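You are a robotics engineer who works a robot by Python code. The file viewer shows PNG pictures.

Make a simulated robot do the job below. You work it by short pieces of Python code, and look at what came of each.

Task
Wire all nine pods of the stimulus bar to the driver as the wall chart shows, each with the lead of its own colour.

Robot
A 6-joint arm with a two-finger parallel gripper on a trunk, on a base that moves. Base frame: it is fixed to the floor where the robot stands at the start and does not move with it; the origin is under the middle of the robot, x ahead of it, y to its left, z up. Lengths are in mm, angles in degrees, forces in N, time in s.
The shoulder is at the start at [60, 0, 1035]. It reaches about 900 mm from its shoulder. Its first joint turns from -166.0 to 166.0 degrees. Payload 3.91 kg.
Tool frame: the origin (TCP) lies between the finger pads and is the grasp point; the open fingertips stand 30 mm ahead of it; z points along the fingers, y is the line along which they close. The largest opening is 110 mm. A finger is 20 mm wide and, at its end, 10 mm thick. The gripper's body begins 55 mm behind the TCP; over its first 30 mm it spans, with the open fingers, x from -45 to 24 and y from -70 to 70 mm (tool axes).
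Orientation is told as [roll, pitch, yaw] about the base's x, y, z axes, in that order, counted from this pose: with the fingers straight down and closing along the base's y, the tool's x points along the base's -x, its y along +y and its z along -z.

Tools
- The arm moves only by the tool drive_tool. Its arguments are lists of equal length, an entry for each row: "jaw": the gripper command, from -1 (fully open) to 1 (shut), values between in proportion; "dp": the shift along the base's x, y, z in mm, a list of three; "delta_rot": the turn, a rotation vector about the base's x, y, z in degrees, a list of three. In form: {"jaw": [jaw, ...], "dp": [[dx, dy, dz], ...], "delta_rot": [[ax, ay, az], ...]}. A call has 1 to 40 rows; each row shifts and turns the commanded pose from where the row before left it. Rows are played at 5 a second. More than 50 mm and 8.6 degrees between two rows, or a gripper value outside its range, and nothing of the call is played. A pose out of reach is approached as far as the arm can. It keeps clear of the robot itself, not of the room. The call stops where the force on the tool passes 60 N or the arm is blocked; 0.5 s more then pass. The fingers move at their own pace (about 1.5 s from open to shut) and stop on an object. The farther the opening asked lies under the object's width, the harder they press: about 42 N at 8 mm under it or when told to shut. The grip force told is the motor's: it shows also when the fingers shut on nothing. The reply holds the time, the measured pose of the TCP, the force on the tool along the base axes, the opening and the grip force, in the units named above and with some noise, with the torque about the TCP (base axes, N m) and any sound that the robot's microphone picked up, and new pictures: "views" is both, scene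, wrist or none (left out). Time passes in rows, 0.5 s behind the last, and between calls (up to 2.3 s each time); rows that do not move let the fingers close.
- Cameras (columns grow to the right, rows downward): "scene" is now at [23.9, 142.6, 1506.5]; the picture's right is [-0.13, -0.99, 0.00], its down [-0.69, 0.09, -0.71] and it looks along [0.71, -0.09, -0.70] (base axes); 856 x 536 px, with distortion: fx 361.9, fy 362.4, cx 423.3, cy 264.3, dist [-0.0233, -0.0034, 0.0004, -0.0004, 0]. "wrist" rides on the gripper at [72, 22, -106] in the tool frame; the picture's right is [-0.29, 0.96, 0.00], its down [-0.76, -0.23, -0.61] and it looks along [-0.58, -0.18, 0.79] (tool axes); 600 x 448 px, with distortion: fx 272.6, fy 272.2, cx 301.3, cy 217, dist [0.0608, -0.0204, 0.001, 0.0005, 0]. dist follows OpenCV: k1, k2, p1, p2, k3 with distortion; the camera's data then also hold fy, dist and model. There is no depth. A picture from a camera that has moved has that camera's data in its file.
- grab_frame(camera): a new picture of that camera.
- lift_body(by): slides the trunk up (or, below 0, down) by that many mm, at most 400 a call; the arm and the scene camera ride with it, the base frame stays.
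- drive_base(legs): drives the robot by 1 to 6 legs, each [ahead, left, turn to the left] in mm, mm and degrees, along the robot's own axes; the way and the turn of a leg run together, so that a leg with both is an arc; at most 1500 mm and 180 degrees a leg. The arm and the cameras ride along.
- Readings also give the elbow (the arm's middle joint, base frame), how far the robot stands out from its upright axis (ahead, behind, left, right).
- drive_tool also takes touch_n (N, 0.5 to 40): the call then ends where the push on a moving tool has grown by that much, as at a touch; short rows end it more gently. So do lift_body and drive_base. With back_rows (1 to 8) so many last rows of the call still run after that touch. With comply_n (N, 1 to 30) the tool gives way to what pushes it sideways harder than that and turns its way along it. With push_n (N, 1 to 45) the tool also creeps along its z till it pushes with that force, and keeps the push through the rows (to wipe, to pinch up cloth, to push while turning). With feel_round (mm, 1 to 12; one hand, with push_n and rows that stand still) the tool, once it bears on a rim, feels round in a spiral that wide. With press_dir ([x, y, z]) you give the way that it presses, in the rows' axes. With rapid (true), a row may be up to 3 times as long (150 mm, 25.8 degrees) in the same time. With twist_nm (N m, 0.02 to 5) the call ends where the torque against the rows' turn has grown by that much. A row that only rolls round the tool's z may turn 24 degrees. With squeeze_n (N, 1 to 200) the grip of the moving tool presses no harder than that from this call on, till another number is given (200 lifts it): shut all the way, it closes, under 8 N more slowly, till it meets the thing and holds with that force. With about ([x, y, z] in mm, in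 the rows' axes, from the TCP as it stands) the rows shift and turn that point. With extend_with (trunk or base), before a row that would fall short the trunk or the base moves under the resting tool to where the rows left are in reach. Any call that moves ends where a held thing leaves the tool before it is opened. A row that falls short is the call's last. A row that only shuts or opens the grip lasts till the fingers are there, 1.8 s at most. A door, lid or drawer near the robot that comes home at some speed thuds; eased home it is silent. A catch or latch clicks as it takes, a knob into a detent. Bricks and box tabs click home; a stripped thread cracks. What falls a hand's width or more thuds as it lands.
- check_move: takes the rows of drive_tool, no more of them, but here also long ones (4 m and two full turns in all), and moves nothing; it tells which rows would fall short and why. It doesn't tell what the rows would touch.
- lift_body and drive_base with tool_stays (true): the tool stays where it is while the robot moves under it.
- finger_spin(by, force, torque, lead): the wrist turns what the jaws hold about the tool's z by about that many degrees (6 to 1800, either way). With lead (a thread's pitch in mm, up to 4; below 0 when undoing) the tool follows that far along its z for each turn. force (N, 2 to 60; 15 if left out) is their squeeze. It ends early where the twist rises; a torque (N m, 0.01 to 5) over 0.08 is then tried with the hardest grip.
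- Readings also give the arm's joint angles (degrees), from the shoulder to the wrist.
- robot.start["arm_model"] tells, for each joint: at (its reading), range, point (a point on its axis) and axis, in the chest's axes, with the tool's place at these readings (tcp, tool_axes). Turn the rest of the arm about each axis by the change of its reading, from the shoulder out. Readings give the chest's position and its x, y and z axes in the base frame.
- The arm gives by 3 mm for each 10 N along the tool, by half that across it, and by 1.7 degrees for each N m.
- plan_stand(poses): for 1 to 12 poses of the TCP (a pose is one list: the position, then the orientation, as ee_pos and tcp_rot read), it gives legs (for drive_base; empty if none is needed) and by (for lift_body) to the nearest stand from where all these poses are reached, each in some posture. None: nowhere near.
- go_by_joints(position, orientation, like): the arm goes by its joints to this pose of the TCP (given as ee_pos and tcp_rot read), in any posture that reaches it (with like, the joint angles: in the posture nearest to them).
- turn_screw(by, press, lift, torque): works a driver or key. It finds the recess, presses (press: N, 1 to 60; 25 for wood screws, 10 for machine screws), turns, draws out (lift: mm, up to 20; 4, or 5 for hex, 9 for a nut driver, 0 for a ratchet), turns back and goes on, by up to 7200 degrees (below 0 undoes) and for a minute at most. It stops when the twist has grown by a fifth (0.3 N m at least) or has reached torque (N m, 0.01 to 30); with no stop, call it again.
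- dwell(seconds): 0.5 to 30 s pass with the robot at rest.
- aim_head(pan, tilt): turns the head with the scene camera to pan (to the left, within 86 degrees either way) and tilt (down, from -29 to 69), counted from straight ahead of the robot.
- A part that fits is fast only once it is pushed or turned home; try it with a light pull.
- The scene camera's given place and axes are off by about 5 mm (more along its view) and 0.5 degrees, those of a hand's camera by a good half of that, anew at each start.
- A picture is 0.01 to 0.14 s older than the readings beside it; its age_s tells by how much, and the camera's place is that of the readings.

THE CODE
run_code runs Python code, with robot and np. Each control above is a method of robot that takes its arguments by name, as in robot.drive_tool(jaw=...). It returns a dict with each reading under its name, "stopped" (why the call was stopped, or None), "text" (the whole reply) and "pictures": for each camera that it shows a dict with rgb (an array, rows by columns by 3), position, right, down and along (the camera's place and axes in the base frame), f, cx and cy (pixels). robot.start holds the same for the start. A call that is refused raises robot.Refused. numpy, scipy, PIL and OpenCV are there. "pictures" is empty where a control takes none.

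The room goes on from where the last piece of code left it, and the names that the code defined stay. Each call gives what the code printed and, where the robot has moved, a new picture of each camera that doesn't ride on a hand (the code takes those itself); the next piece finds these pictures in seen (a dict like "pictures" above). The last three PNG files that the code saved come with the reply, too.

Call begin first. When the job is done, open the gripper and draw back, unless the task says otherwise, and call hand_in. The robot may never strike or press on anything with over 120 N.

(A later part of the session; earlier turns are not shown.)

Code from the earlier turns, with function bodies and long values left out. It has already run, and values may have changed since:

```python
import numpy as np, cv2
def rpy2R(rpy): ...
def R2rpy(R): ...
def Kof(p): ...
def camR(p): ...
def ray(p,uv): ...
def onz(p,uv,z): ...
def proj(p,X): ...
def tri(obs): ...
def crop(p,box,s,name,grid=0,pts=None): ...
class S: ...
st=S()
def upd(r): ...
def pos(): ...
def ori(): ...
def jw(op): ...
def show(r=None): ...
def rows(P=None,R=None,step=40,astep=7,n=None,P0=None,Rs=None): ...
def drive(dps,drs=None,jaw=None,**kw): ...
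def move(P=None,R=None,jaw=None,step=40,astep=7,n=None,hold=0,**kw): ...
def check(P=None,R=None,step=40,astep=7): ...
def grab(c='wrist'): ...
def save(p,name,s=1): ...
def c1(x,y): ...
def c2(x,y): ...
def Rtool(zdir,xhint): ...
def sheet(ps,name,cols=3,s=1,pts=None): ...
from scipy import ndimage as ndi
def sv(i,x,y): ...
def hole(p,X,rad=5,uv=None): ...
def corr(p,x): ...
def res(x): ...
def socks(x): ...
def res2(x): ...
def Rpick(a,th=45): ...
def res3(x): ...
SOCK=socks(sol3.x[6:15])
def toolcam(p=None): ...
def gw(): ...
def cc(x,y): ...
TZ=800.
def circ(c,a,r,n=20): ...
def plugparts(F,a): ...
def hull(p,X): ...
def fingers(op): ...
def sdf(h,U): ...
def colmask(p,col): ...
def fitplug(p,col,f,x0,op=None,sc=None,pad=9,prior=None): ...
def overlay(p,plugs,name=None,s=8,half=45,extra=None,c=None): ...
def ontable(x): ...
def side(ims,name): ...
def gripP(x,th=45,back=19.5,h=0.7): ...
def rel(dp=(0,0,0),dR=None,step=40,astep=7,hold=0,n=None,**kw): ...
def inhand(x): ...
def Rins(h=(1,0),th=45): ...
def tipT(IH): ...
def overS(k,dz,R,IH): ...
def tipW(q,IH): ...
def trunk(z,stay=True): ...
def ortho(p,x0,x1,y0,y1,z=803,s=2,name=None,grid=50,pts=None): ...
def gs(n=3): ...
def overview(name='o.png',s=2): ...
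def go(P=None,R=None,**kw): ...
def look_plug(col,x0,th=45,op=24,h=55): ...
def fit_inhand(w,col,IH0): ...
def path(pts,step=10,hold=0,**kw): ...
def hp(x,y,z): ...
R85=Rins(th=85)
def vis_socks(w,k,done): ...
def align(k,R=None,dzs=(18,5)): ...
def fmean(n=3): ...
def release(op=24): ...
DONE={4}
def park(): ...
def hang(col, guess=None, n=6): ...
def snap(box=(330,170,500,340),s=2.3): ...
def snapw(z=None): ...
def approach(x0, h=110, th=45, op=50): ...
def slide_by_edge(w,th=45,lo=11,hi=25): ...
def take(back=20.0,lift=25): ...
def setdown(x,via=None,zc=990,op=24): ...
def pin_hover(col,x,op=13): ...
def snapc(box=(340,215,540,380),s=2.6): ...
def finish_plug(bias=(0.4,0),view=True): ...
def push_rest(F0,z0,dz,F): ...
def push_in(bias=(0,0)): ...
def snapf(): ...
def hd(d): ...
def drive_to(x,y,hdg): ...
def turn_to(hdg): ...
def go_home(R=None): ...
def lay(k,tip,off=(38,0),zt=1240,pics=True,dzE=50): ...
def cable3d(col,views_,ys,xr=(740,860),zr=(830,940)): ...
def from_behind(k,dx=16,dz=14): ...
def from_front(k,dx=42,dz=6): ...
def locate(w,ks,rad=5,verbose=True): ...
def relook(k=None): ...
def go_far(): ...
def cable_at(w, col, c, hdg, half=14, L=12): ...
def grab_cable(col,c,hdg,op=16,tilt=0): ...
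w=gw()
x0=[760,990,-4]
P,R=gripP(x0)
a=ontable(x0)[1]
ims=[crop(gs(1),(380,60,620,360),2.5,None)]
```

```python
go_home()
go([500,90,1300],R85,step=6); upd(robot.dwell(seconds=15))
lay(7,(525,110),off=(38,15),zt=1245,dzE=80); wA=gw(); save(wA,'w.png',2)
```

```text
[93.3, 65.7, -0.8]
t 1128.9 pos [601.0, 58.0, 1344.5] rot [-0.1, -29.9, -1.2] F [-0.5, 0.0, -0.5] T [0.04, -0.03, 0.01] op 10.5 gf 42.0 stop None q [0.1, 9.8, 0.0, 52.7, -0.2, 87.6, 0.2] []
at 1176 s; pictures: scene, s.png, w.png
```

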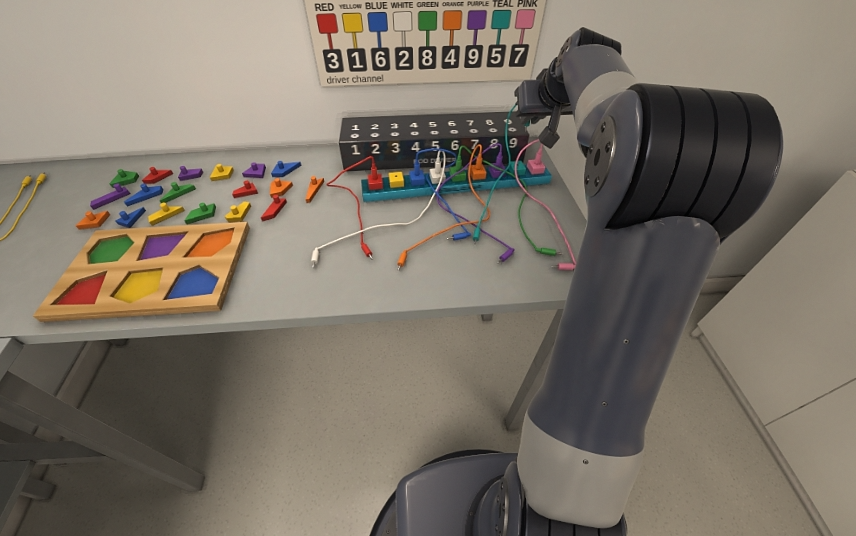

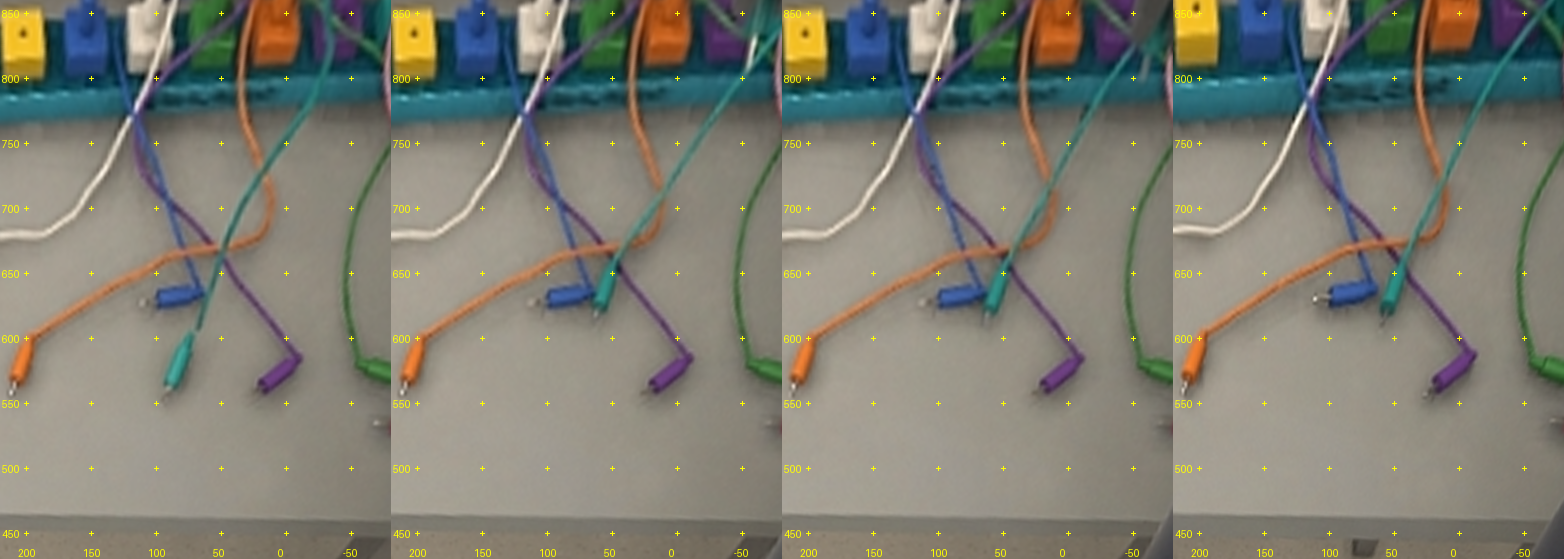

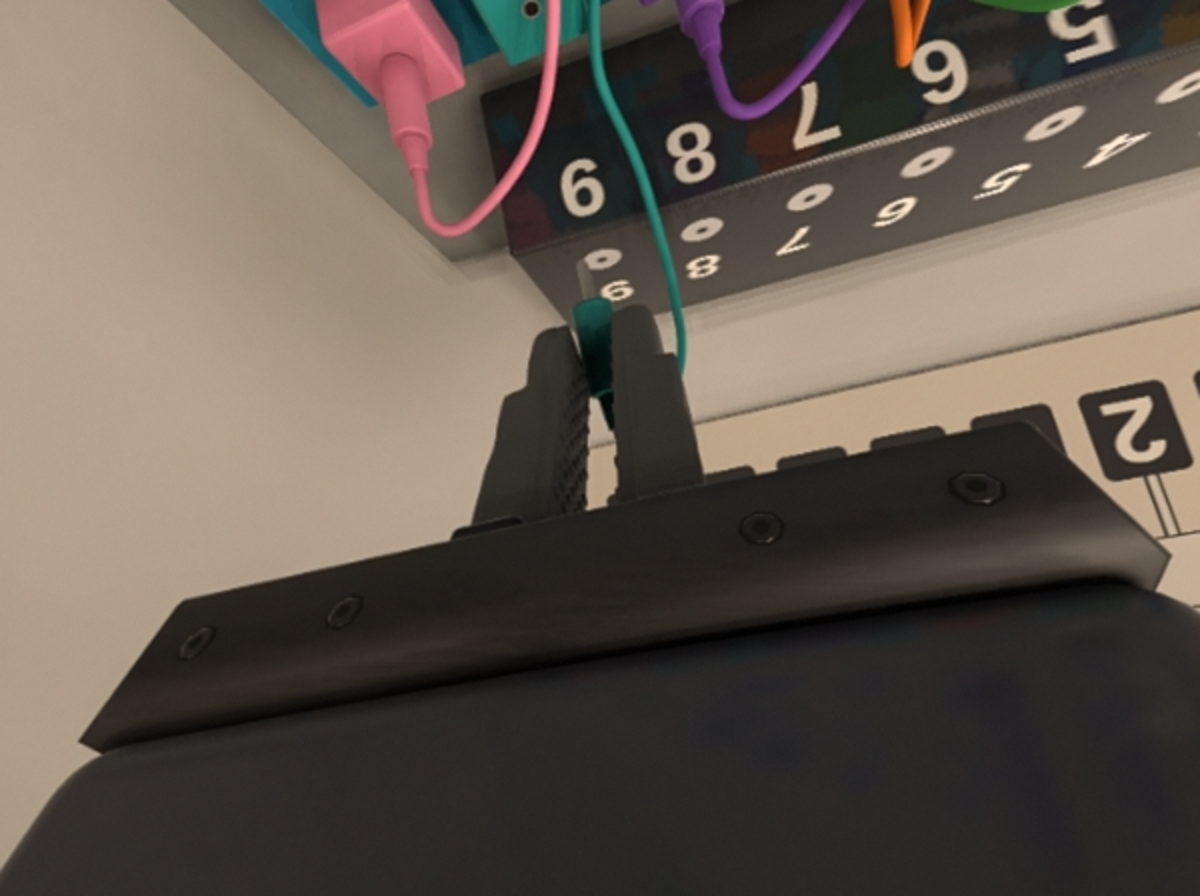

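```python
def align(k,R=None,dzs=(18,5)):
    R=Rins(th=st.th) if R is None else R; st.k=k
    go(overS(k,dzs[0],R,st.IH),R,step=5,hold=3)
    ims=[]
    for i,dz in enumerate(list(dzs[1:])+[None]):
        w=gw(); q,ob=locate(w,vis_socks(w,k,DONE),rad=5 if i==0 else 4); e=tipW(q,st.IH)-SOCK[k]; st.seen=k in [j for j,h in ob]; print('tip-socket',e,'seen',st.seen,'F',st.r['force'])
        ims.append(overlay(toolcam(w),[inhand(st.IH)],s=7,half=52,extra=np.atleast_2d(proj(q,SOCK)),c=(291,140)))
        if dz is not None:
            dR=R@q['R_c'].T; t=q['R_c']@tipT(st.IH); sh=dR@t-t
            rel(np.array([-e[0]+0.4,-e[1],dz-e[2]])-sh,dR,step=4,hold=3)
    st.e=e; st.q=q; side(ims,'f.png'); save(w,'w.png',1.5)
align(7)
```

```text
locate [7] shift [-0.1   0.53 -0.28] [0.03 0.03 0.01] res [ 0. -0.]
tip-socket [-0.17  0.92 16.52] seen True F [0.3, -0.6, 0.3]
locate [7] shift [-0.24 -0.11 -0.42] [ 0.03 -0.02 -0.  ] res [-0. -0.]
tip-socket [-1.99 -0.69  6.16] seen True F [-0.3, -0.5, -0.3]
at 1181 s; pictures: scene, f.png, w.png
```

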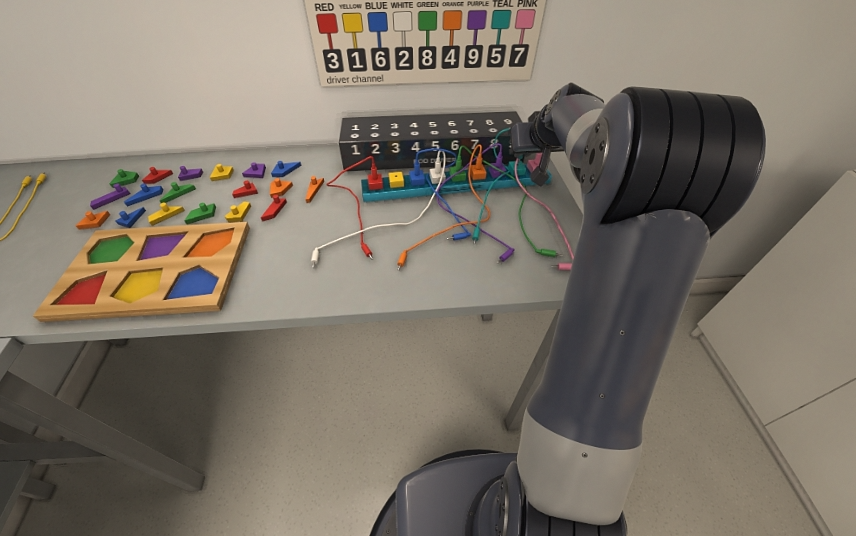

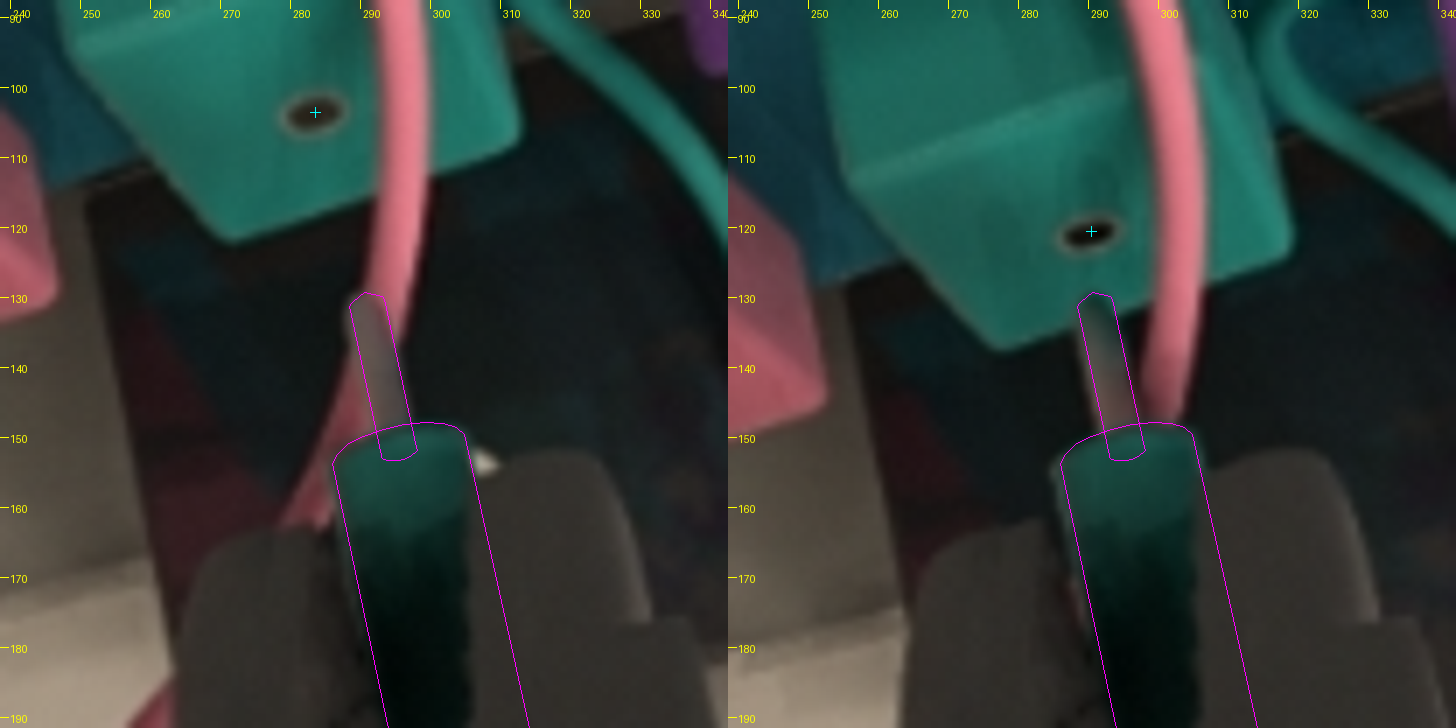

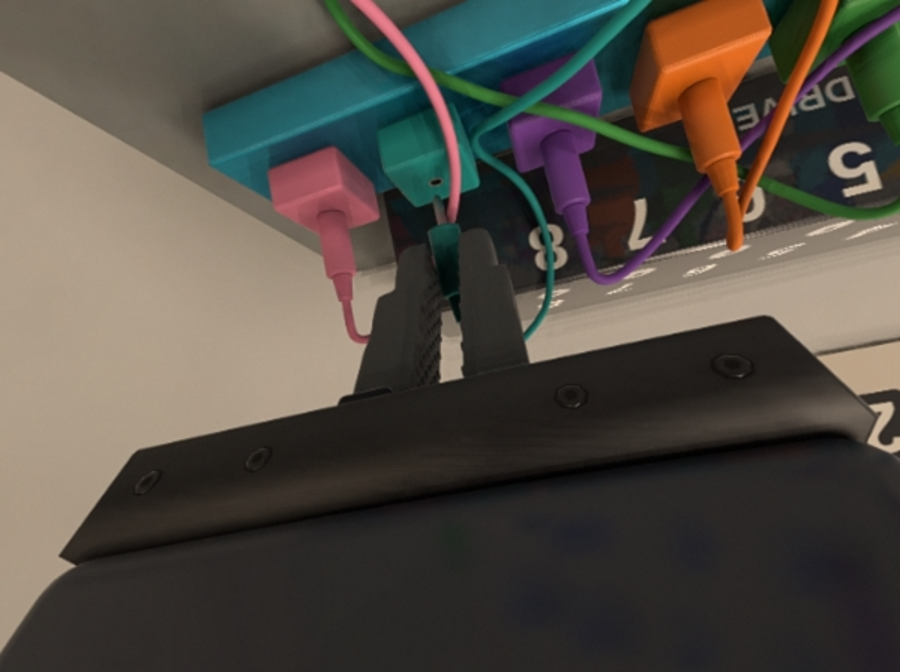

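```python
R=Rins(); tp=lambda x,y,z: np.array([x,y,z])-R@tipT(st.IH)
ws=[]
path([(tp(800,-76,900),R),(tp(772,-52,900),R),(tp(772,-52,836),R)],step=5,hold=2); ws.append(gw()); print(st.r['force'])
path([(tp(772,-135,836),R)],step=4,hold=2); ws.append(gw()); print(st.r['force'])
path([(tp(772,-118,836),R),(tp(765,-100,915),R),(tp(790,-76,905),R)],step=5,hold=2); ws.append(gw())
side([crop(w,(150,0,450,240),2,None) for w in ws],'s.png')
```

```text
[0.7, -0.4, -1.2]
[0.0, 0.1, -0.4]
at 1199 s; pictures: scene, s.png
```

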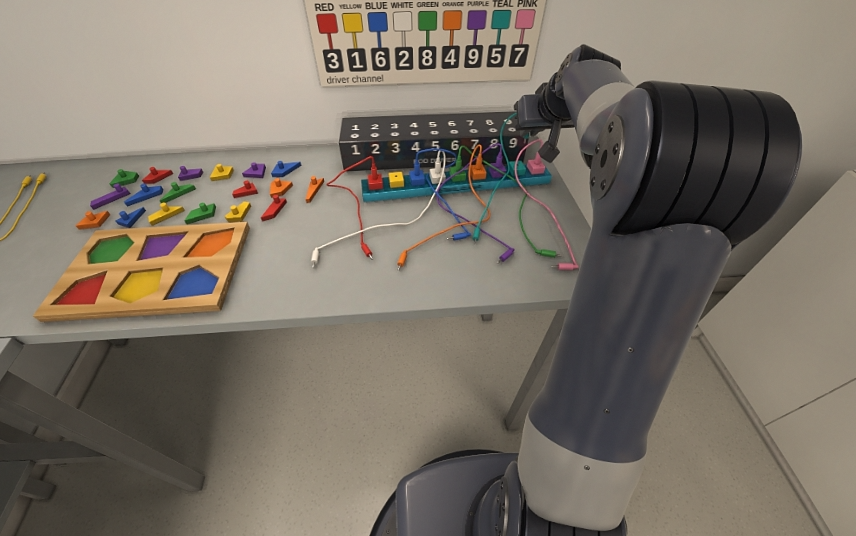

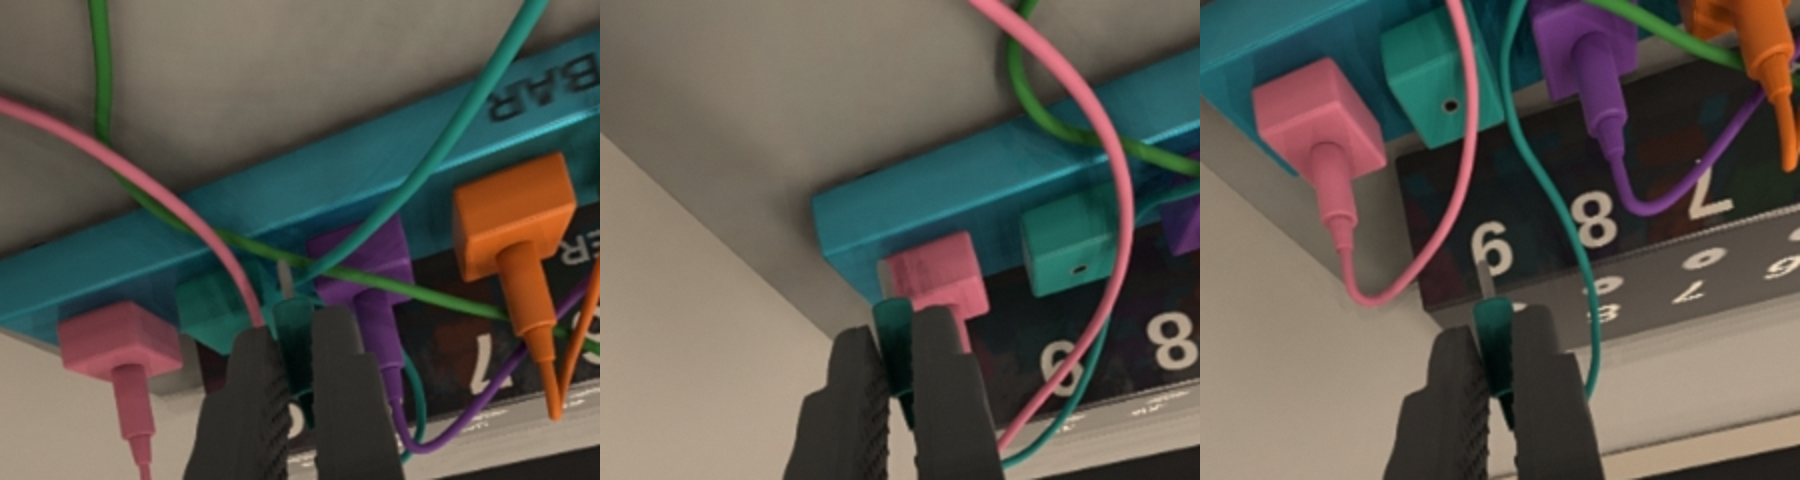

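```python
def cable3dz(col,views_,zs,xr,yr,s=0.8):
    Ms=[ndi.gaussian_filter(colmask(p,col),1.2) for p in views_]; out=[]
    X,Y=np.meshgrid(np.arange(*xr,s),np.arange(*yr,s))
    for z in zs:
        P=np.stack([X.ravel(),Y.ravel(),np.full(X.size,z)],1); sc=np.zeros(len(P))
        for p,M in zip(views_,Ms):
            uv=proj(p,P); sc+=ndi.map_coordinates(M,[uv[:,1],uv[:,0]],order=1)
        i=sc.argmax(); out.append(np.r_[P[i],sc[i]])
    return np.array(out)
print(cable3dz('pink',ws+[wA],np.arange(815,905,8.),(720,850),(-100,-50)))
```

```text
[[ 753.6   -78.4   815.      2.  ]
 [ 849.6   -79.2   823.      2.61]
 [ 783.2   -65.6   831.      2.18]
 [ 782.4   -64.8   839.      2.88]
 [ 785.6   -64.8   847.      2.61]
 [ 780.   -100.    855.      2.96]
 [ 814.4   -78.4   863.      2.99]
 [ 764.8  -100.    871.      3.  ]
 [ 758.4   -95.2   879.      3.01]
 [ 764.8  -100.    887.      3.94]
 [ 752.    -93.6   895.      2.96]
 [ 739.2   -84.8   903.      2.  ]]
at 1199 s; pictures: none, as the robot has not moved
```

```python
ws=[]
path([(tp(757,-55,900),R),(tp(757,-55,820),R)],step=6); r=move(tp(757,-55,805),R,step=2,touch_n=2.5); ws.append(gw()); print(st.r['force'])
path([(tp(757,-165,805),R)],step=4,hold=2); ws.append(gw()); print(st.r['force'])
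path([(tp(757,-150,805),R),(tp(755,-135,850),R),(tp(765,-100,915),R),(tp(790,-76,905),R)],step=5,hold=2); ws.append(gw())
side([crop(w,(150,0,450,240),2,None) for w in ws],'s.png')
```

```text
[-0.5, -0.2, -0.7]
[-0.2, 0.2, 0.4]
at 1220 s; pictures: scene, s.png
```

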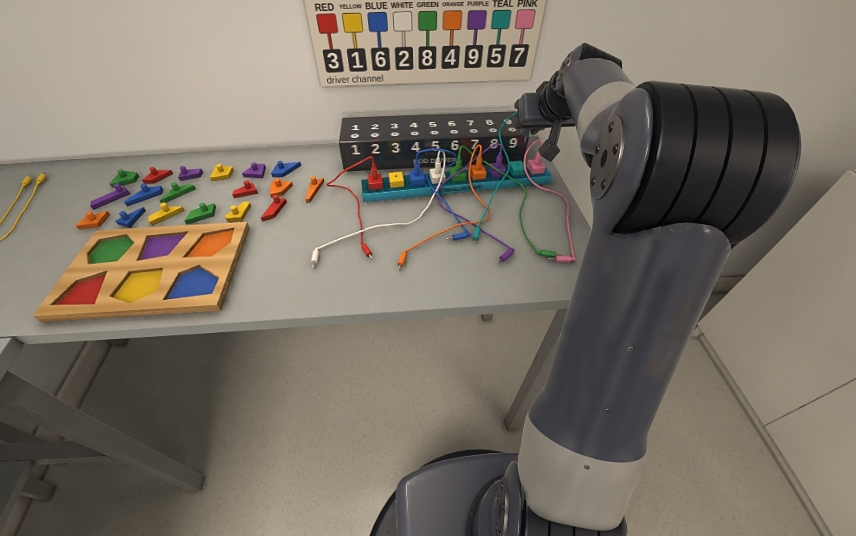

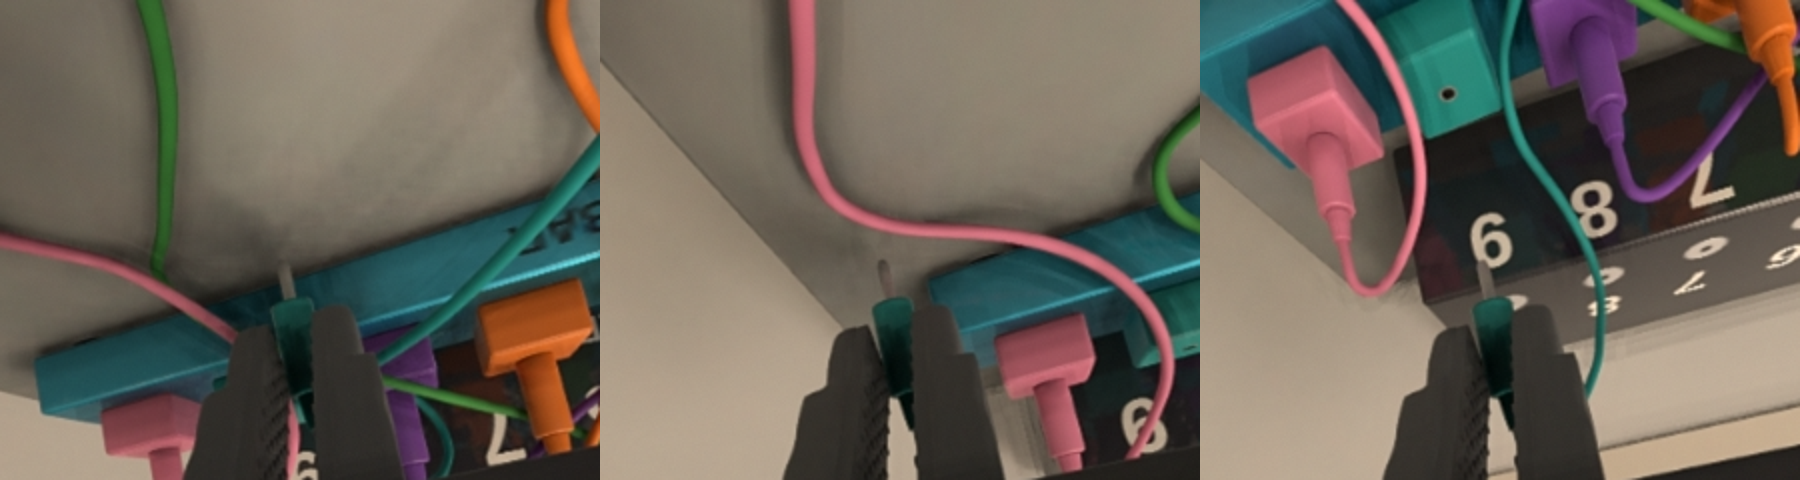

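```python
def align(k,R=None,dzs=(18,12,8,5)):
    R=Rins(th=st.th) if R is None else R; st.k=k
    go(overS(k,dzs[0],R,st.IH),R,step=5,hold=3)
    ims=[]; est=None
    for i,dz in enumerate(list(dzs[1:])+[None]):
        w=gw(); q,ob=locate(w,vis_socks(w,k,DONE),rad=5 if i==0 else 4,verbose=False); e=tipW(q,st.IH)-SOCK[k]; st.seen=k in [j for j,h in ob]
        g=1./(i+1); est=e.copy() if est is None else est+np.array([g,max(g,0.7 if st.seen else 0.2),g])*(e-est)
        print('tip-socket',e,'filtered',est,[j for j,h in ob],'F',st.r['force'])
        if i==0 or dz is None: ims.append(overlay(toolcam(w),[inhand(st.IH)],s=7,half=52,extra=np.atleast_2d(proj(q,SOCK)),c=(291,140)))
        if dz is not None:
            dR=R@q['R_c'].T if i==0 else np.eye(3); t=q['R_c']@tipT(st.IH); sh=dR@t-t; tgt=np.array([0.5,0,dz])
            rel(tgt-est-sh,dR,step=4,hold=3); est=tgt.copy()
    st.e=est; st.q=q; side(ims,'f.png'); save(w,'w.png',1.5)
def push_rest(F0,z0,dz,F):
    k=st.k
    while dz>-30:
        lat=np.clip(F[:2]*0.25,-0.5,0.5)*(np.abs(F[:2])>1.2)
        d=2 if (dz>-9 or dz<=-20) else 3
        r=drive([[lat[0]/3,lat[1]/3,-d/3]]*3+[[0,0,0]]*3); dz-=d; F=np.array(r['mean force'])-F0; print(' cmd',dz,'z',round(pos()[2]-z0,1),F)
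        if F[2]>14.5 or (dz>-11 and F[2]>8.5): break
    w=gw(); q,ob=locate(w,[]); t=tipW(q,st.IH)-SOCK[k]; print('pressed tip',t)
    st.dz=dz; st.F0=F0; st.z0=z0; st.im_press=overlay(toolcam(w),[inhand(st.IH)],'g.png',s=7,half=52,extra=np.atleast_2d(proj(q,SOCK)),c=(291,160))
    return dz<=-22 and t[2]<-12.6
align(7)
```

```text
tip-socket [-1.65  0.45 17.22] filtered [-1.65  0.45 17.22] [7] F [0.4, 0.2, -1.0]
tip-socket [ 1.06 -0.12 11.88] filtered [ 0.78 -0.08 11.94] [7] F [-0.5, -0.3, 0.7]
tip-socket [1.54 0.28 7.57] filtered [0.85 0.2  7.86] [7] F [0.4, 0.1, -1.4]
tip-socket [-0.4  -0.04  5.1 ] filtered [ 0.27 -0.03  5.02] [7] F [-0.2, 0.4, -0.9]
at 1226 s; pictures: scene, f.png, w.png
```

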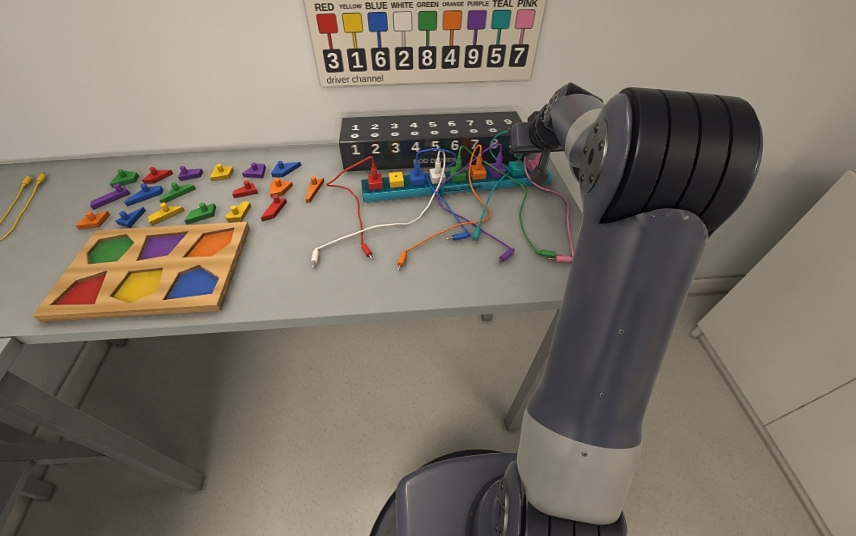

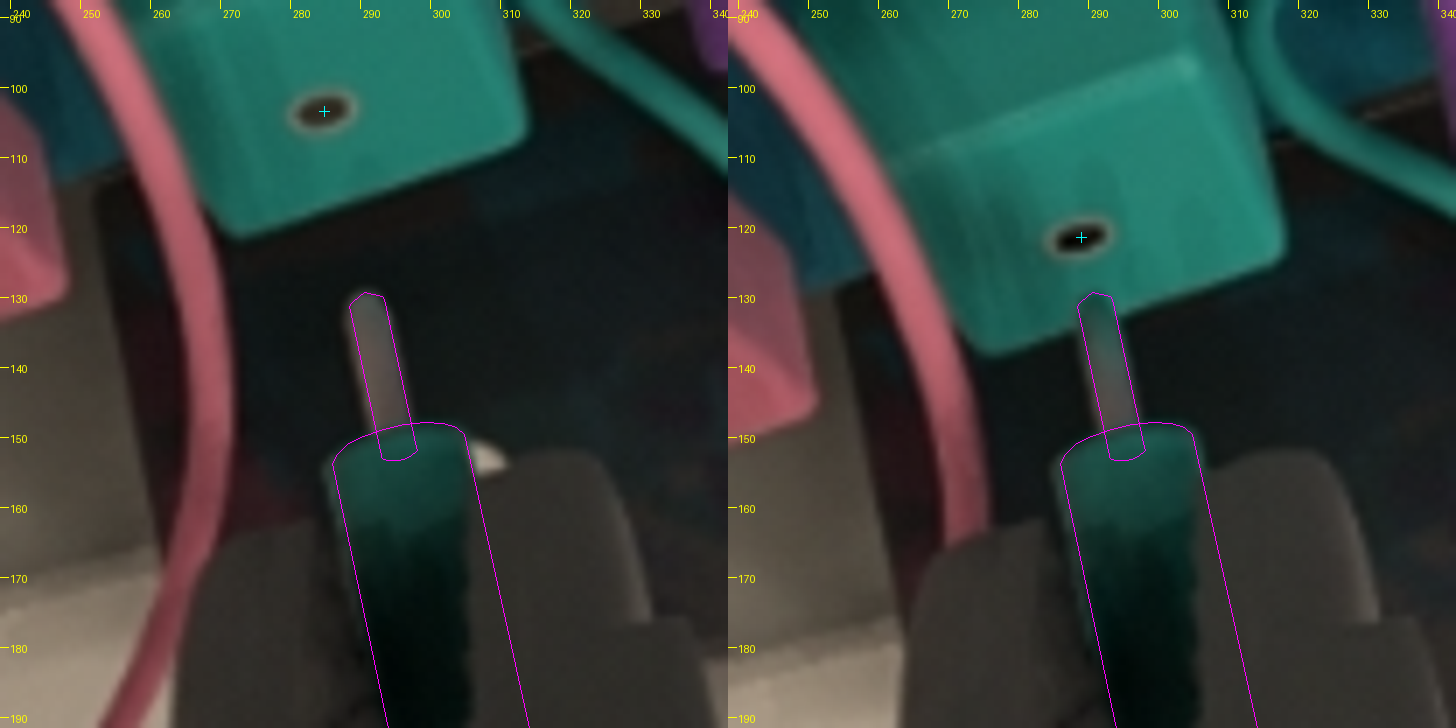

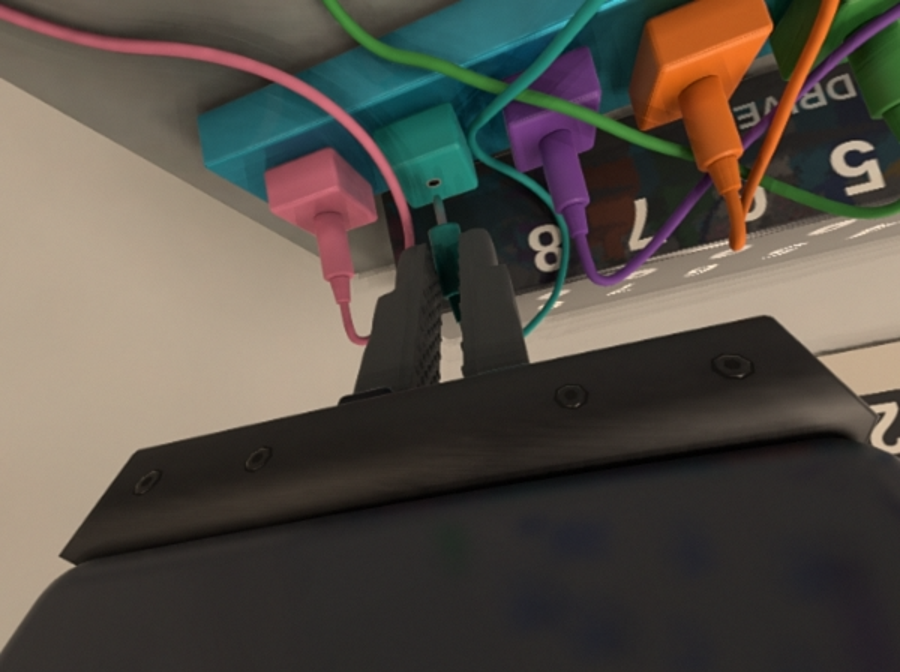

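```python
finish_plug(bias=(0.6,0))
```

```text
cmd -4 z -3.4 [ 0.47 -0.43  1.06]
 cmd -6 z -4.9 [1.01 0.68 3.34]
 cmd -8 z -6.5 [ 0.85 -0.73  3.16]
 cmd -10 z -9.3 [ 0.38 -0.46  4.07]
 cmd -13 z -8.8 [ 0.64 -0.38  6.25]
 cmd -16 z -11.0 [-0.07 -0.14 10.75]
 cmd -19 z -13.4 [-1.47  1.04  8.8 ]
 cmd -22 z -14.6 [ 0.1   0.27 13.06]
 cmd -24 z -14.7 [ 0.7   0.16 16.1 ]
locate [] shift [0. 0. 0.] [0. 0. 0.] res []
pressed tip [  1.32  -0.02 -14.88]
seated True
  pull -15.3 -14.2 [ 1.34 -0.74  1.98]
  pull -14.3 -15.5 [ 1.08 -1.01 -0.22]
  pull -13.3 -15.4 [ 2.87 -1.18 -2.18]
  pull -12.3 -15.4 [ 3.18 -1.13 -3.76]
held True reseated with [ 2.3  -0.73  2.9 ]
at 1262 s; pictures: scene, g.png, w.png, o.png
```

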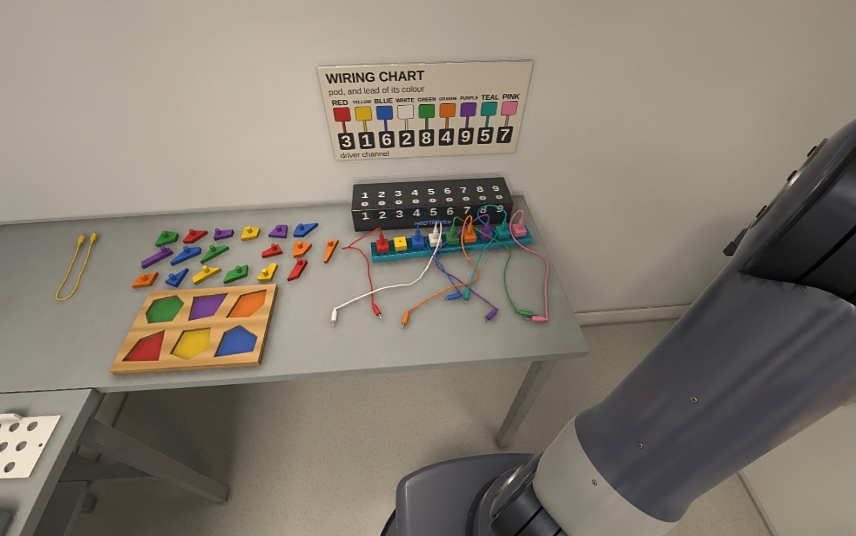

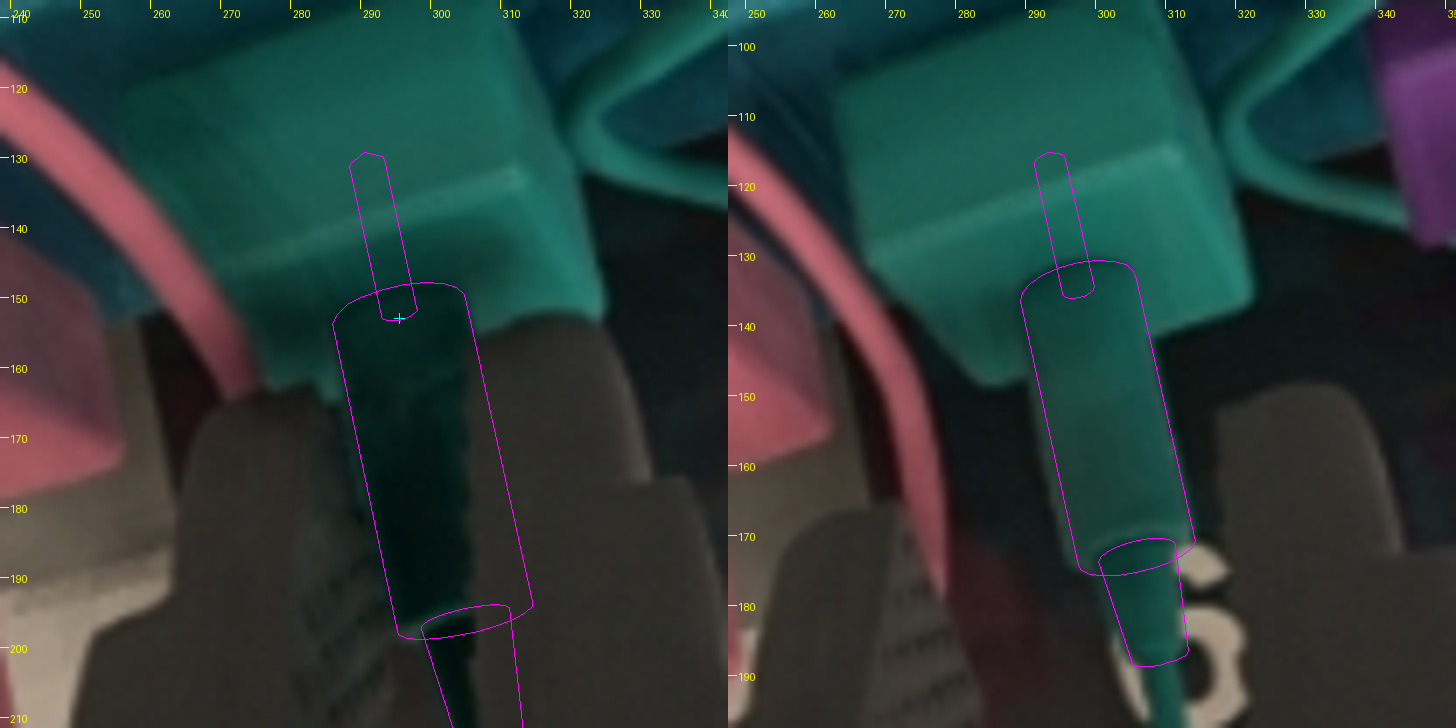

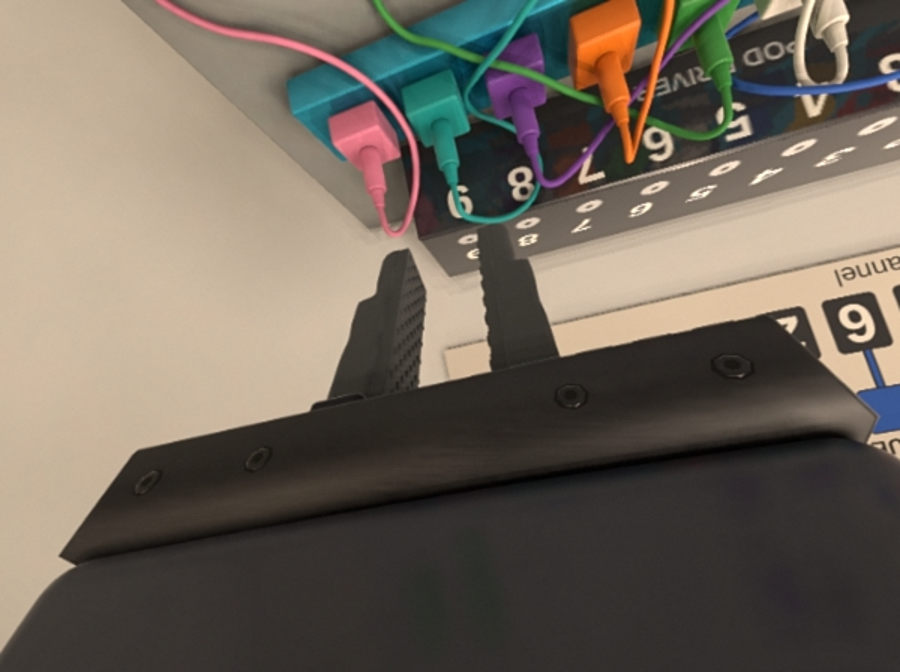

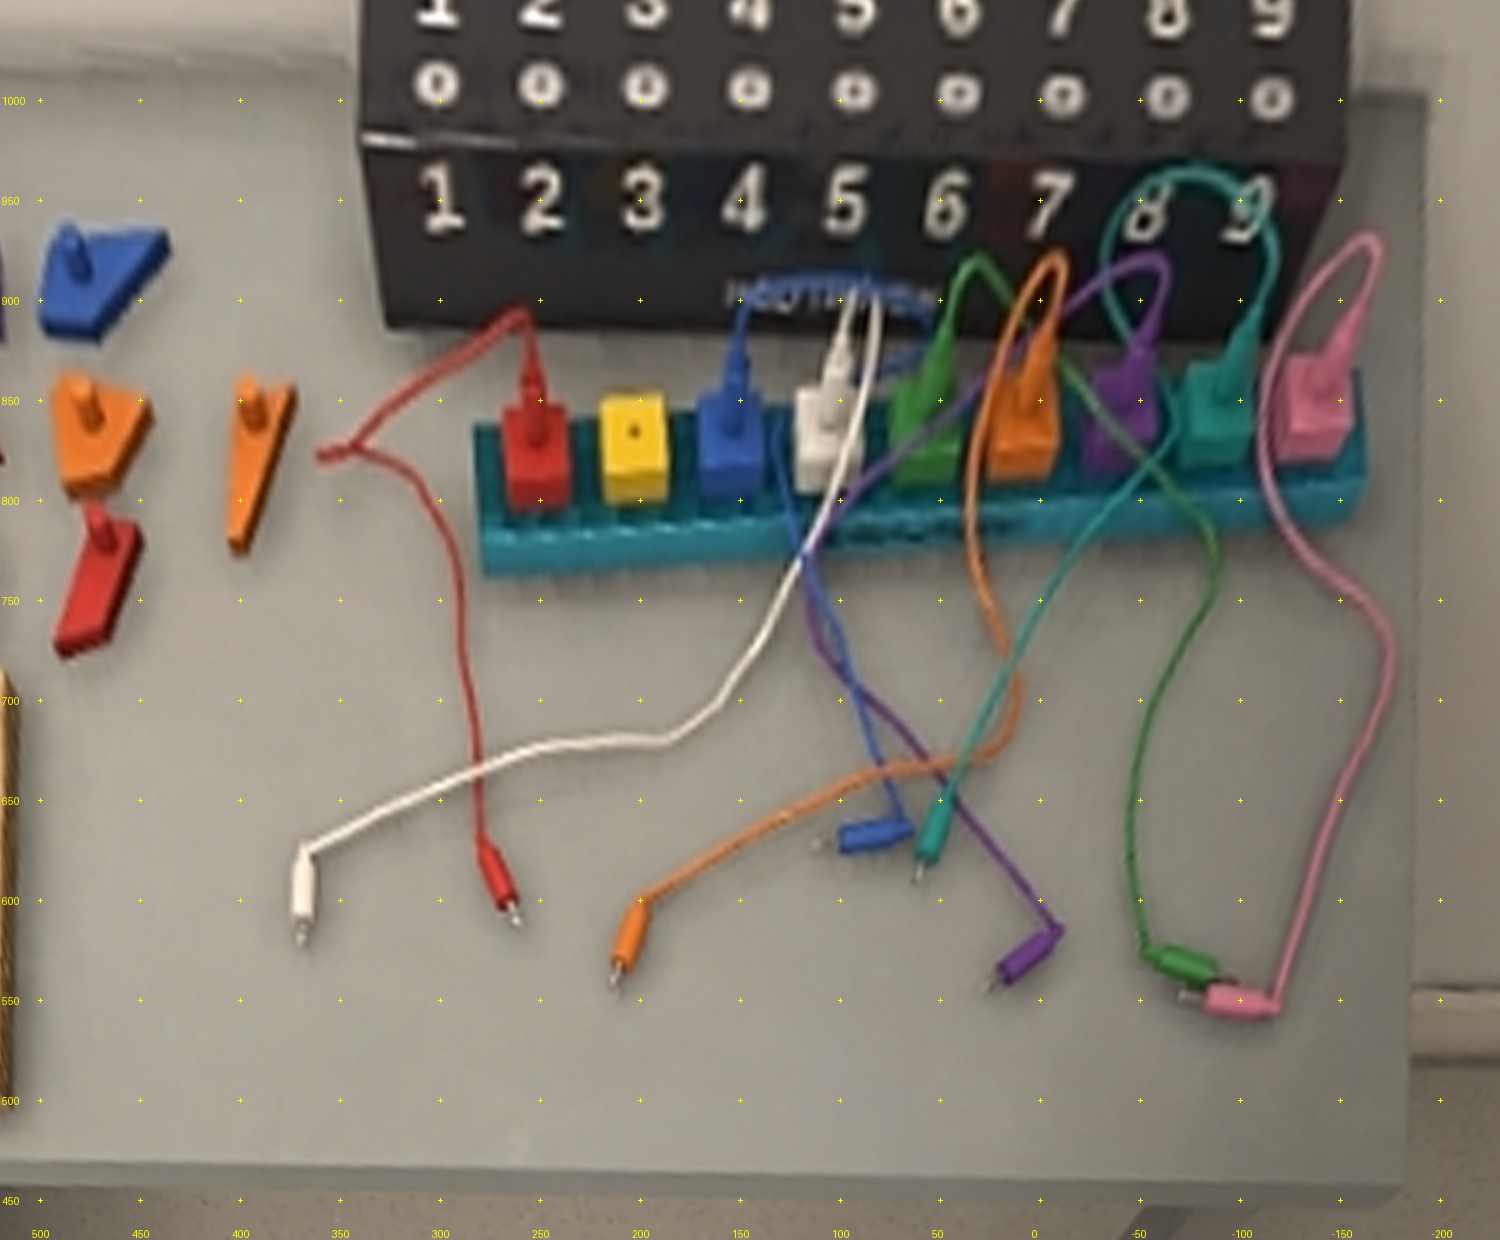

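```python
import inspect
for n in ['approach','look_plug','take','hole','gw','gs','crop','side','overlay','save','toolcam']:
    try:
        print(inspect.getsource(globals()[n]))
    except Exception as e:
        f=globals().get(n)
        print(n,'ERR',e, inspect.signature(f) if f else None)
overview(); print(DONE); print(SOCK)
```

```text
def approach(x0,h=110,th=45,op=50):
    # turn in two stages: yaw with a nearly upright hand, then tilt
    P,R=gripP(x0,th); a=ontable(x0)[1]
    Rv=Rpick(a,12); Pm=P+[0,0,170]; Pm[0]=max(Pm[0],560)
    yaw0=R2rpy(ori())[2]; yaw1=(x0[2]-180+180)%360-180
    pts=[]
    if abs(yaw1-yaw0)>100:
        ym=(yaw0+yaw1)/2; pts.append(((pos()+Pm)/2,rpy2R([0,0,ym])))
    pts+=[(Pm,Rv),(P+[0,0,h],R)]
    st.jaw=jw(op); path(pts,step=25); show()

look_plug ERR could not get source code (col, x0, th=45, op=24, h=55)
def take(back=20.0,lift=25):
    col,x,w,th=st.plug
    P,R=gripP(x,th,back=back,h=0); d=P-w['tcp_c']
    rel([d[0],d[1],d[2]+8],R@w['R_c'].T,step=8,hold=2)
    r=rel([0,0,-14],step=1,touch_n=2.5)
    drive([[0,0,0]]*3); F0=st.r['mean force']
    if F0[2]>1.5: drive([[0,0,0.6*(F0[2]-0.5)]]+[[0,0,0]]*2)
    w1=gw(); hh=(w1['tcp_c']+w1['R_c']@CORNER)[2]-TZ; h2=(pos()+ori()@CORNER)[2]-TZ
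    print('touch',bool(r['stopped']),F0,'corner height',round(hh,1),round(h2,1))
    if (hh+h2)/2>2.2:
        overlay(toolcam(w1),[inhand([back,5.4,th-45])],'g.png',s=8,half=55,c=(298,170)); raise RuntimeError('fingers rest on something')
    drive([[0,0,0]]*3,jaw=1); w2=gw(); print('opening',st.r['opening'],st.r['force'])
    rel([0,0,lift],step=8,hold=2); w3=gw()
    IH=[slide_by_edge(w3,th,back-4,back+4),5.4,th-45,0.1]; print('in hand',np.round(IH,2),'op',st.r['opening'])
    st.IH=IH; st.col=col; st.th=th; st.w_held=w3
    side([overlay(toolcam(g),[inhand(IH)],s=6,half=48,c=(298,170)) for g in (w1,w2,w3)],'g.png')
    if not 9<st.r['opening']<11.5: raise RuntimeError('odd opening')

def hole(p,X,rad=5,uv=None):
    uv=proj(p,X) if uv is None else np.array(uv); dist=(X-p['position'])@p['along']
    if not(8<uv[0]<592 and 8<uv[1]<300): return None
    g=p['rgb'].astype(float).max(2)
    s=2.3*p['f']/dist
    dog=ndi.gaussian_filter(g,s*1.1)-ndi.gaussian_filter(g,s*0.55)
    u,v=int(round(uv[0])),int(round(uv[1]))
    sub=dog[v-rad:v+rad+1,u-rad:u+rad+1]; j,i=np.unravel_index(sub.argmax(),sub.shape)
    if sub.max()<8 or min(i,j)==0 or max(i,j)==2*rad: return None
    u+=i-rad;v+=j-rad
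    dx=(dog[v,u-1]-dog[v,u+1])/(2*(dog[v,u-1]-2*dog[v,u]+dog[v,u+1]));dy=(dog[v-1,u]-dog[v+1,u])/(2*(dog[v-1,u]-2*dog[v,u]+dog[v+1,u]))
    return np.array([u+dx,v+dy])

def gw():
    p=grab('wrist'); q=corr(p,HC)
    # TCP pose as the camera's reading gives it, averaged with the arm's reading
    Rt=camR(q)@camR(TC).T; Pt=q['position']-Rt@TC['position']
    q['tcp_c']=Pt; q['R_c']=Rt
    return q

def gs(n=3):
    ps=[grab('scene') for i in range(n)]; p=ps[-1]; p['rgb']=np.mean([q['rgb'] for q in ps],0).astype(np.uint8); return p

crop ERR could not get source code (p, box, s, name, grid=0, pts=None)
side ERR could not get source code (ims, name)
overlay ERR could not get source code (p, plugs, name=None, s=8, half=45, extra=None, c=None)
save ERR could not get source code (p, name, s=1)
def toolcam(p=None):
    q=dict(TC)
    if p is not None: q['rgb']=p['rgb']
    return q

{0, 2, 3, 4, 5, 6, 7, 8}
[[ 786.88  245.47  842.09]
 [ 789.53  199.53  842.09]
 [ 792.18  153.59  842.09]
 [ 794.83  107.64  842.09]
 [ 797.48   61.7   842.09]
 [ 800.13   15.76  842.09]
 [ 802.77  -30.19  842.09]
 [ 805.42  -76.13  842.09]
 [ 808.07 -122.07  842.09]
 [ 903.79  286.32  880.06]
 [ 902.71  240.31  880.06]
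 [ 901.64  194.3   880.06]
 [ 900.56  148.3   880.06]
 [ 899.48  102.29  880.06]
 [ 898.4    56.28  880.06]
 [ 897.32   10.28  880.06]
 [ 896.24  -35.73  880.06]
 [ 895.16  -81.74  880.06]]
at 1262 s; pictures: o.png
```

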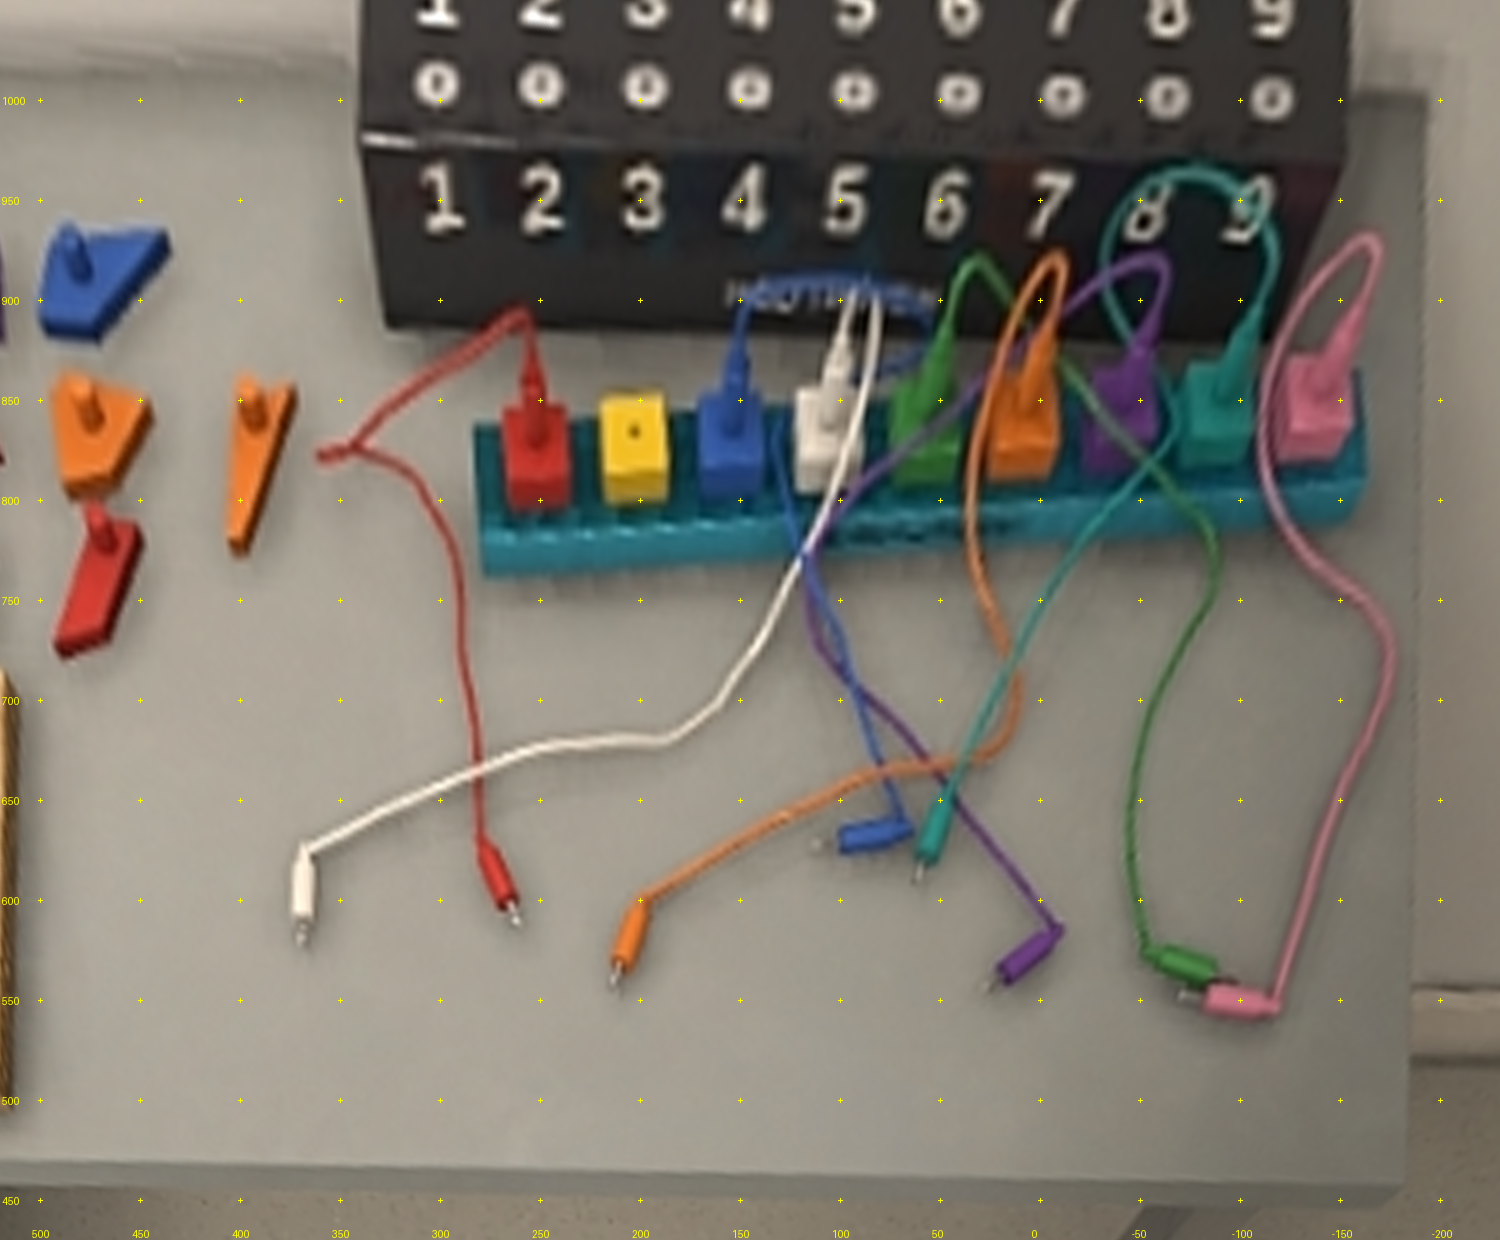

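```python
go_far()
p=gs(); save(p,'s.png',1.5); ortho(p,430,1050,650,1250,s=2,name='o.png'); show()
```

```text
[144.3, 513.5, 35.0]
t 1270.6 pos [562.2, 547.9, 1151.4] rot [-0.1, -0.1, 35.8] F [0.2, -0.6, -0.2] T [0.05, -0.01, -0.01] op 23.3 gf 0.1 stop None q [35.2, 9.5, 0.0, 82.3, 0.0, 88.1, -36.0] []
at 1271 s; pictures: scene, s.png, o.png
```

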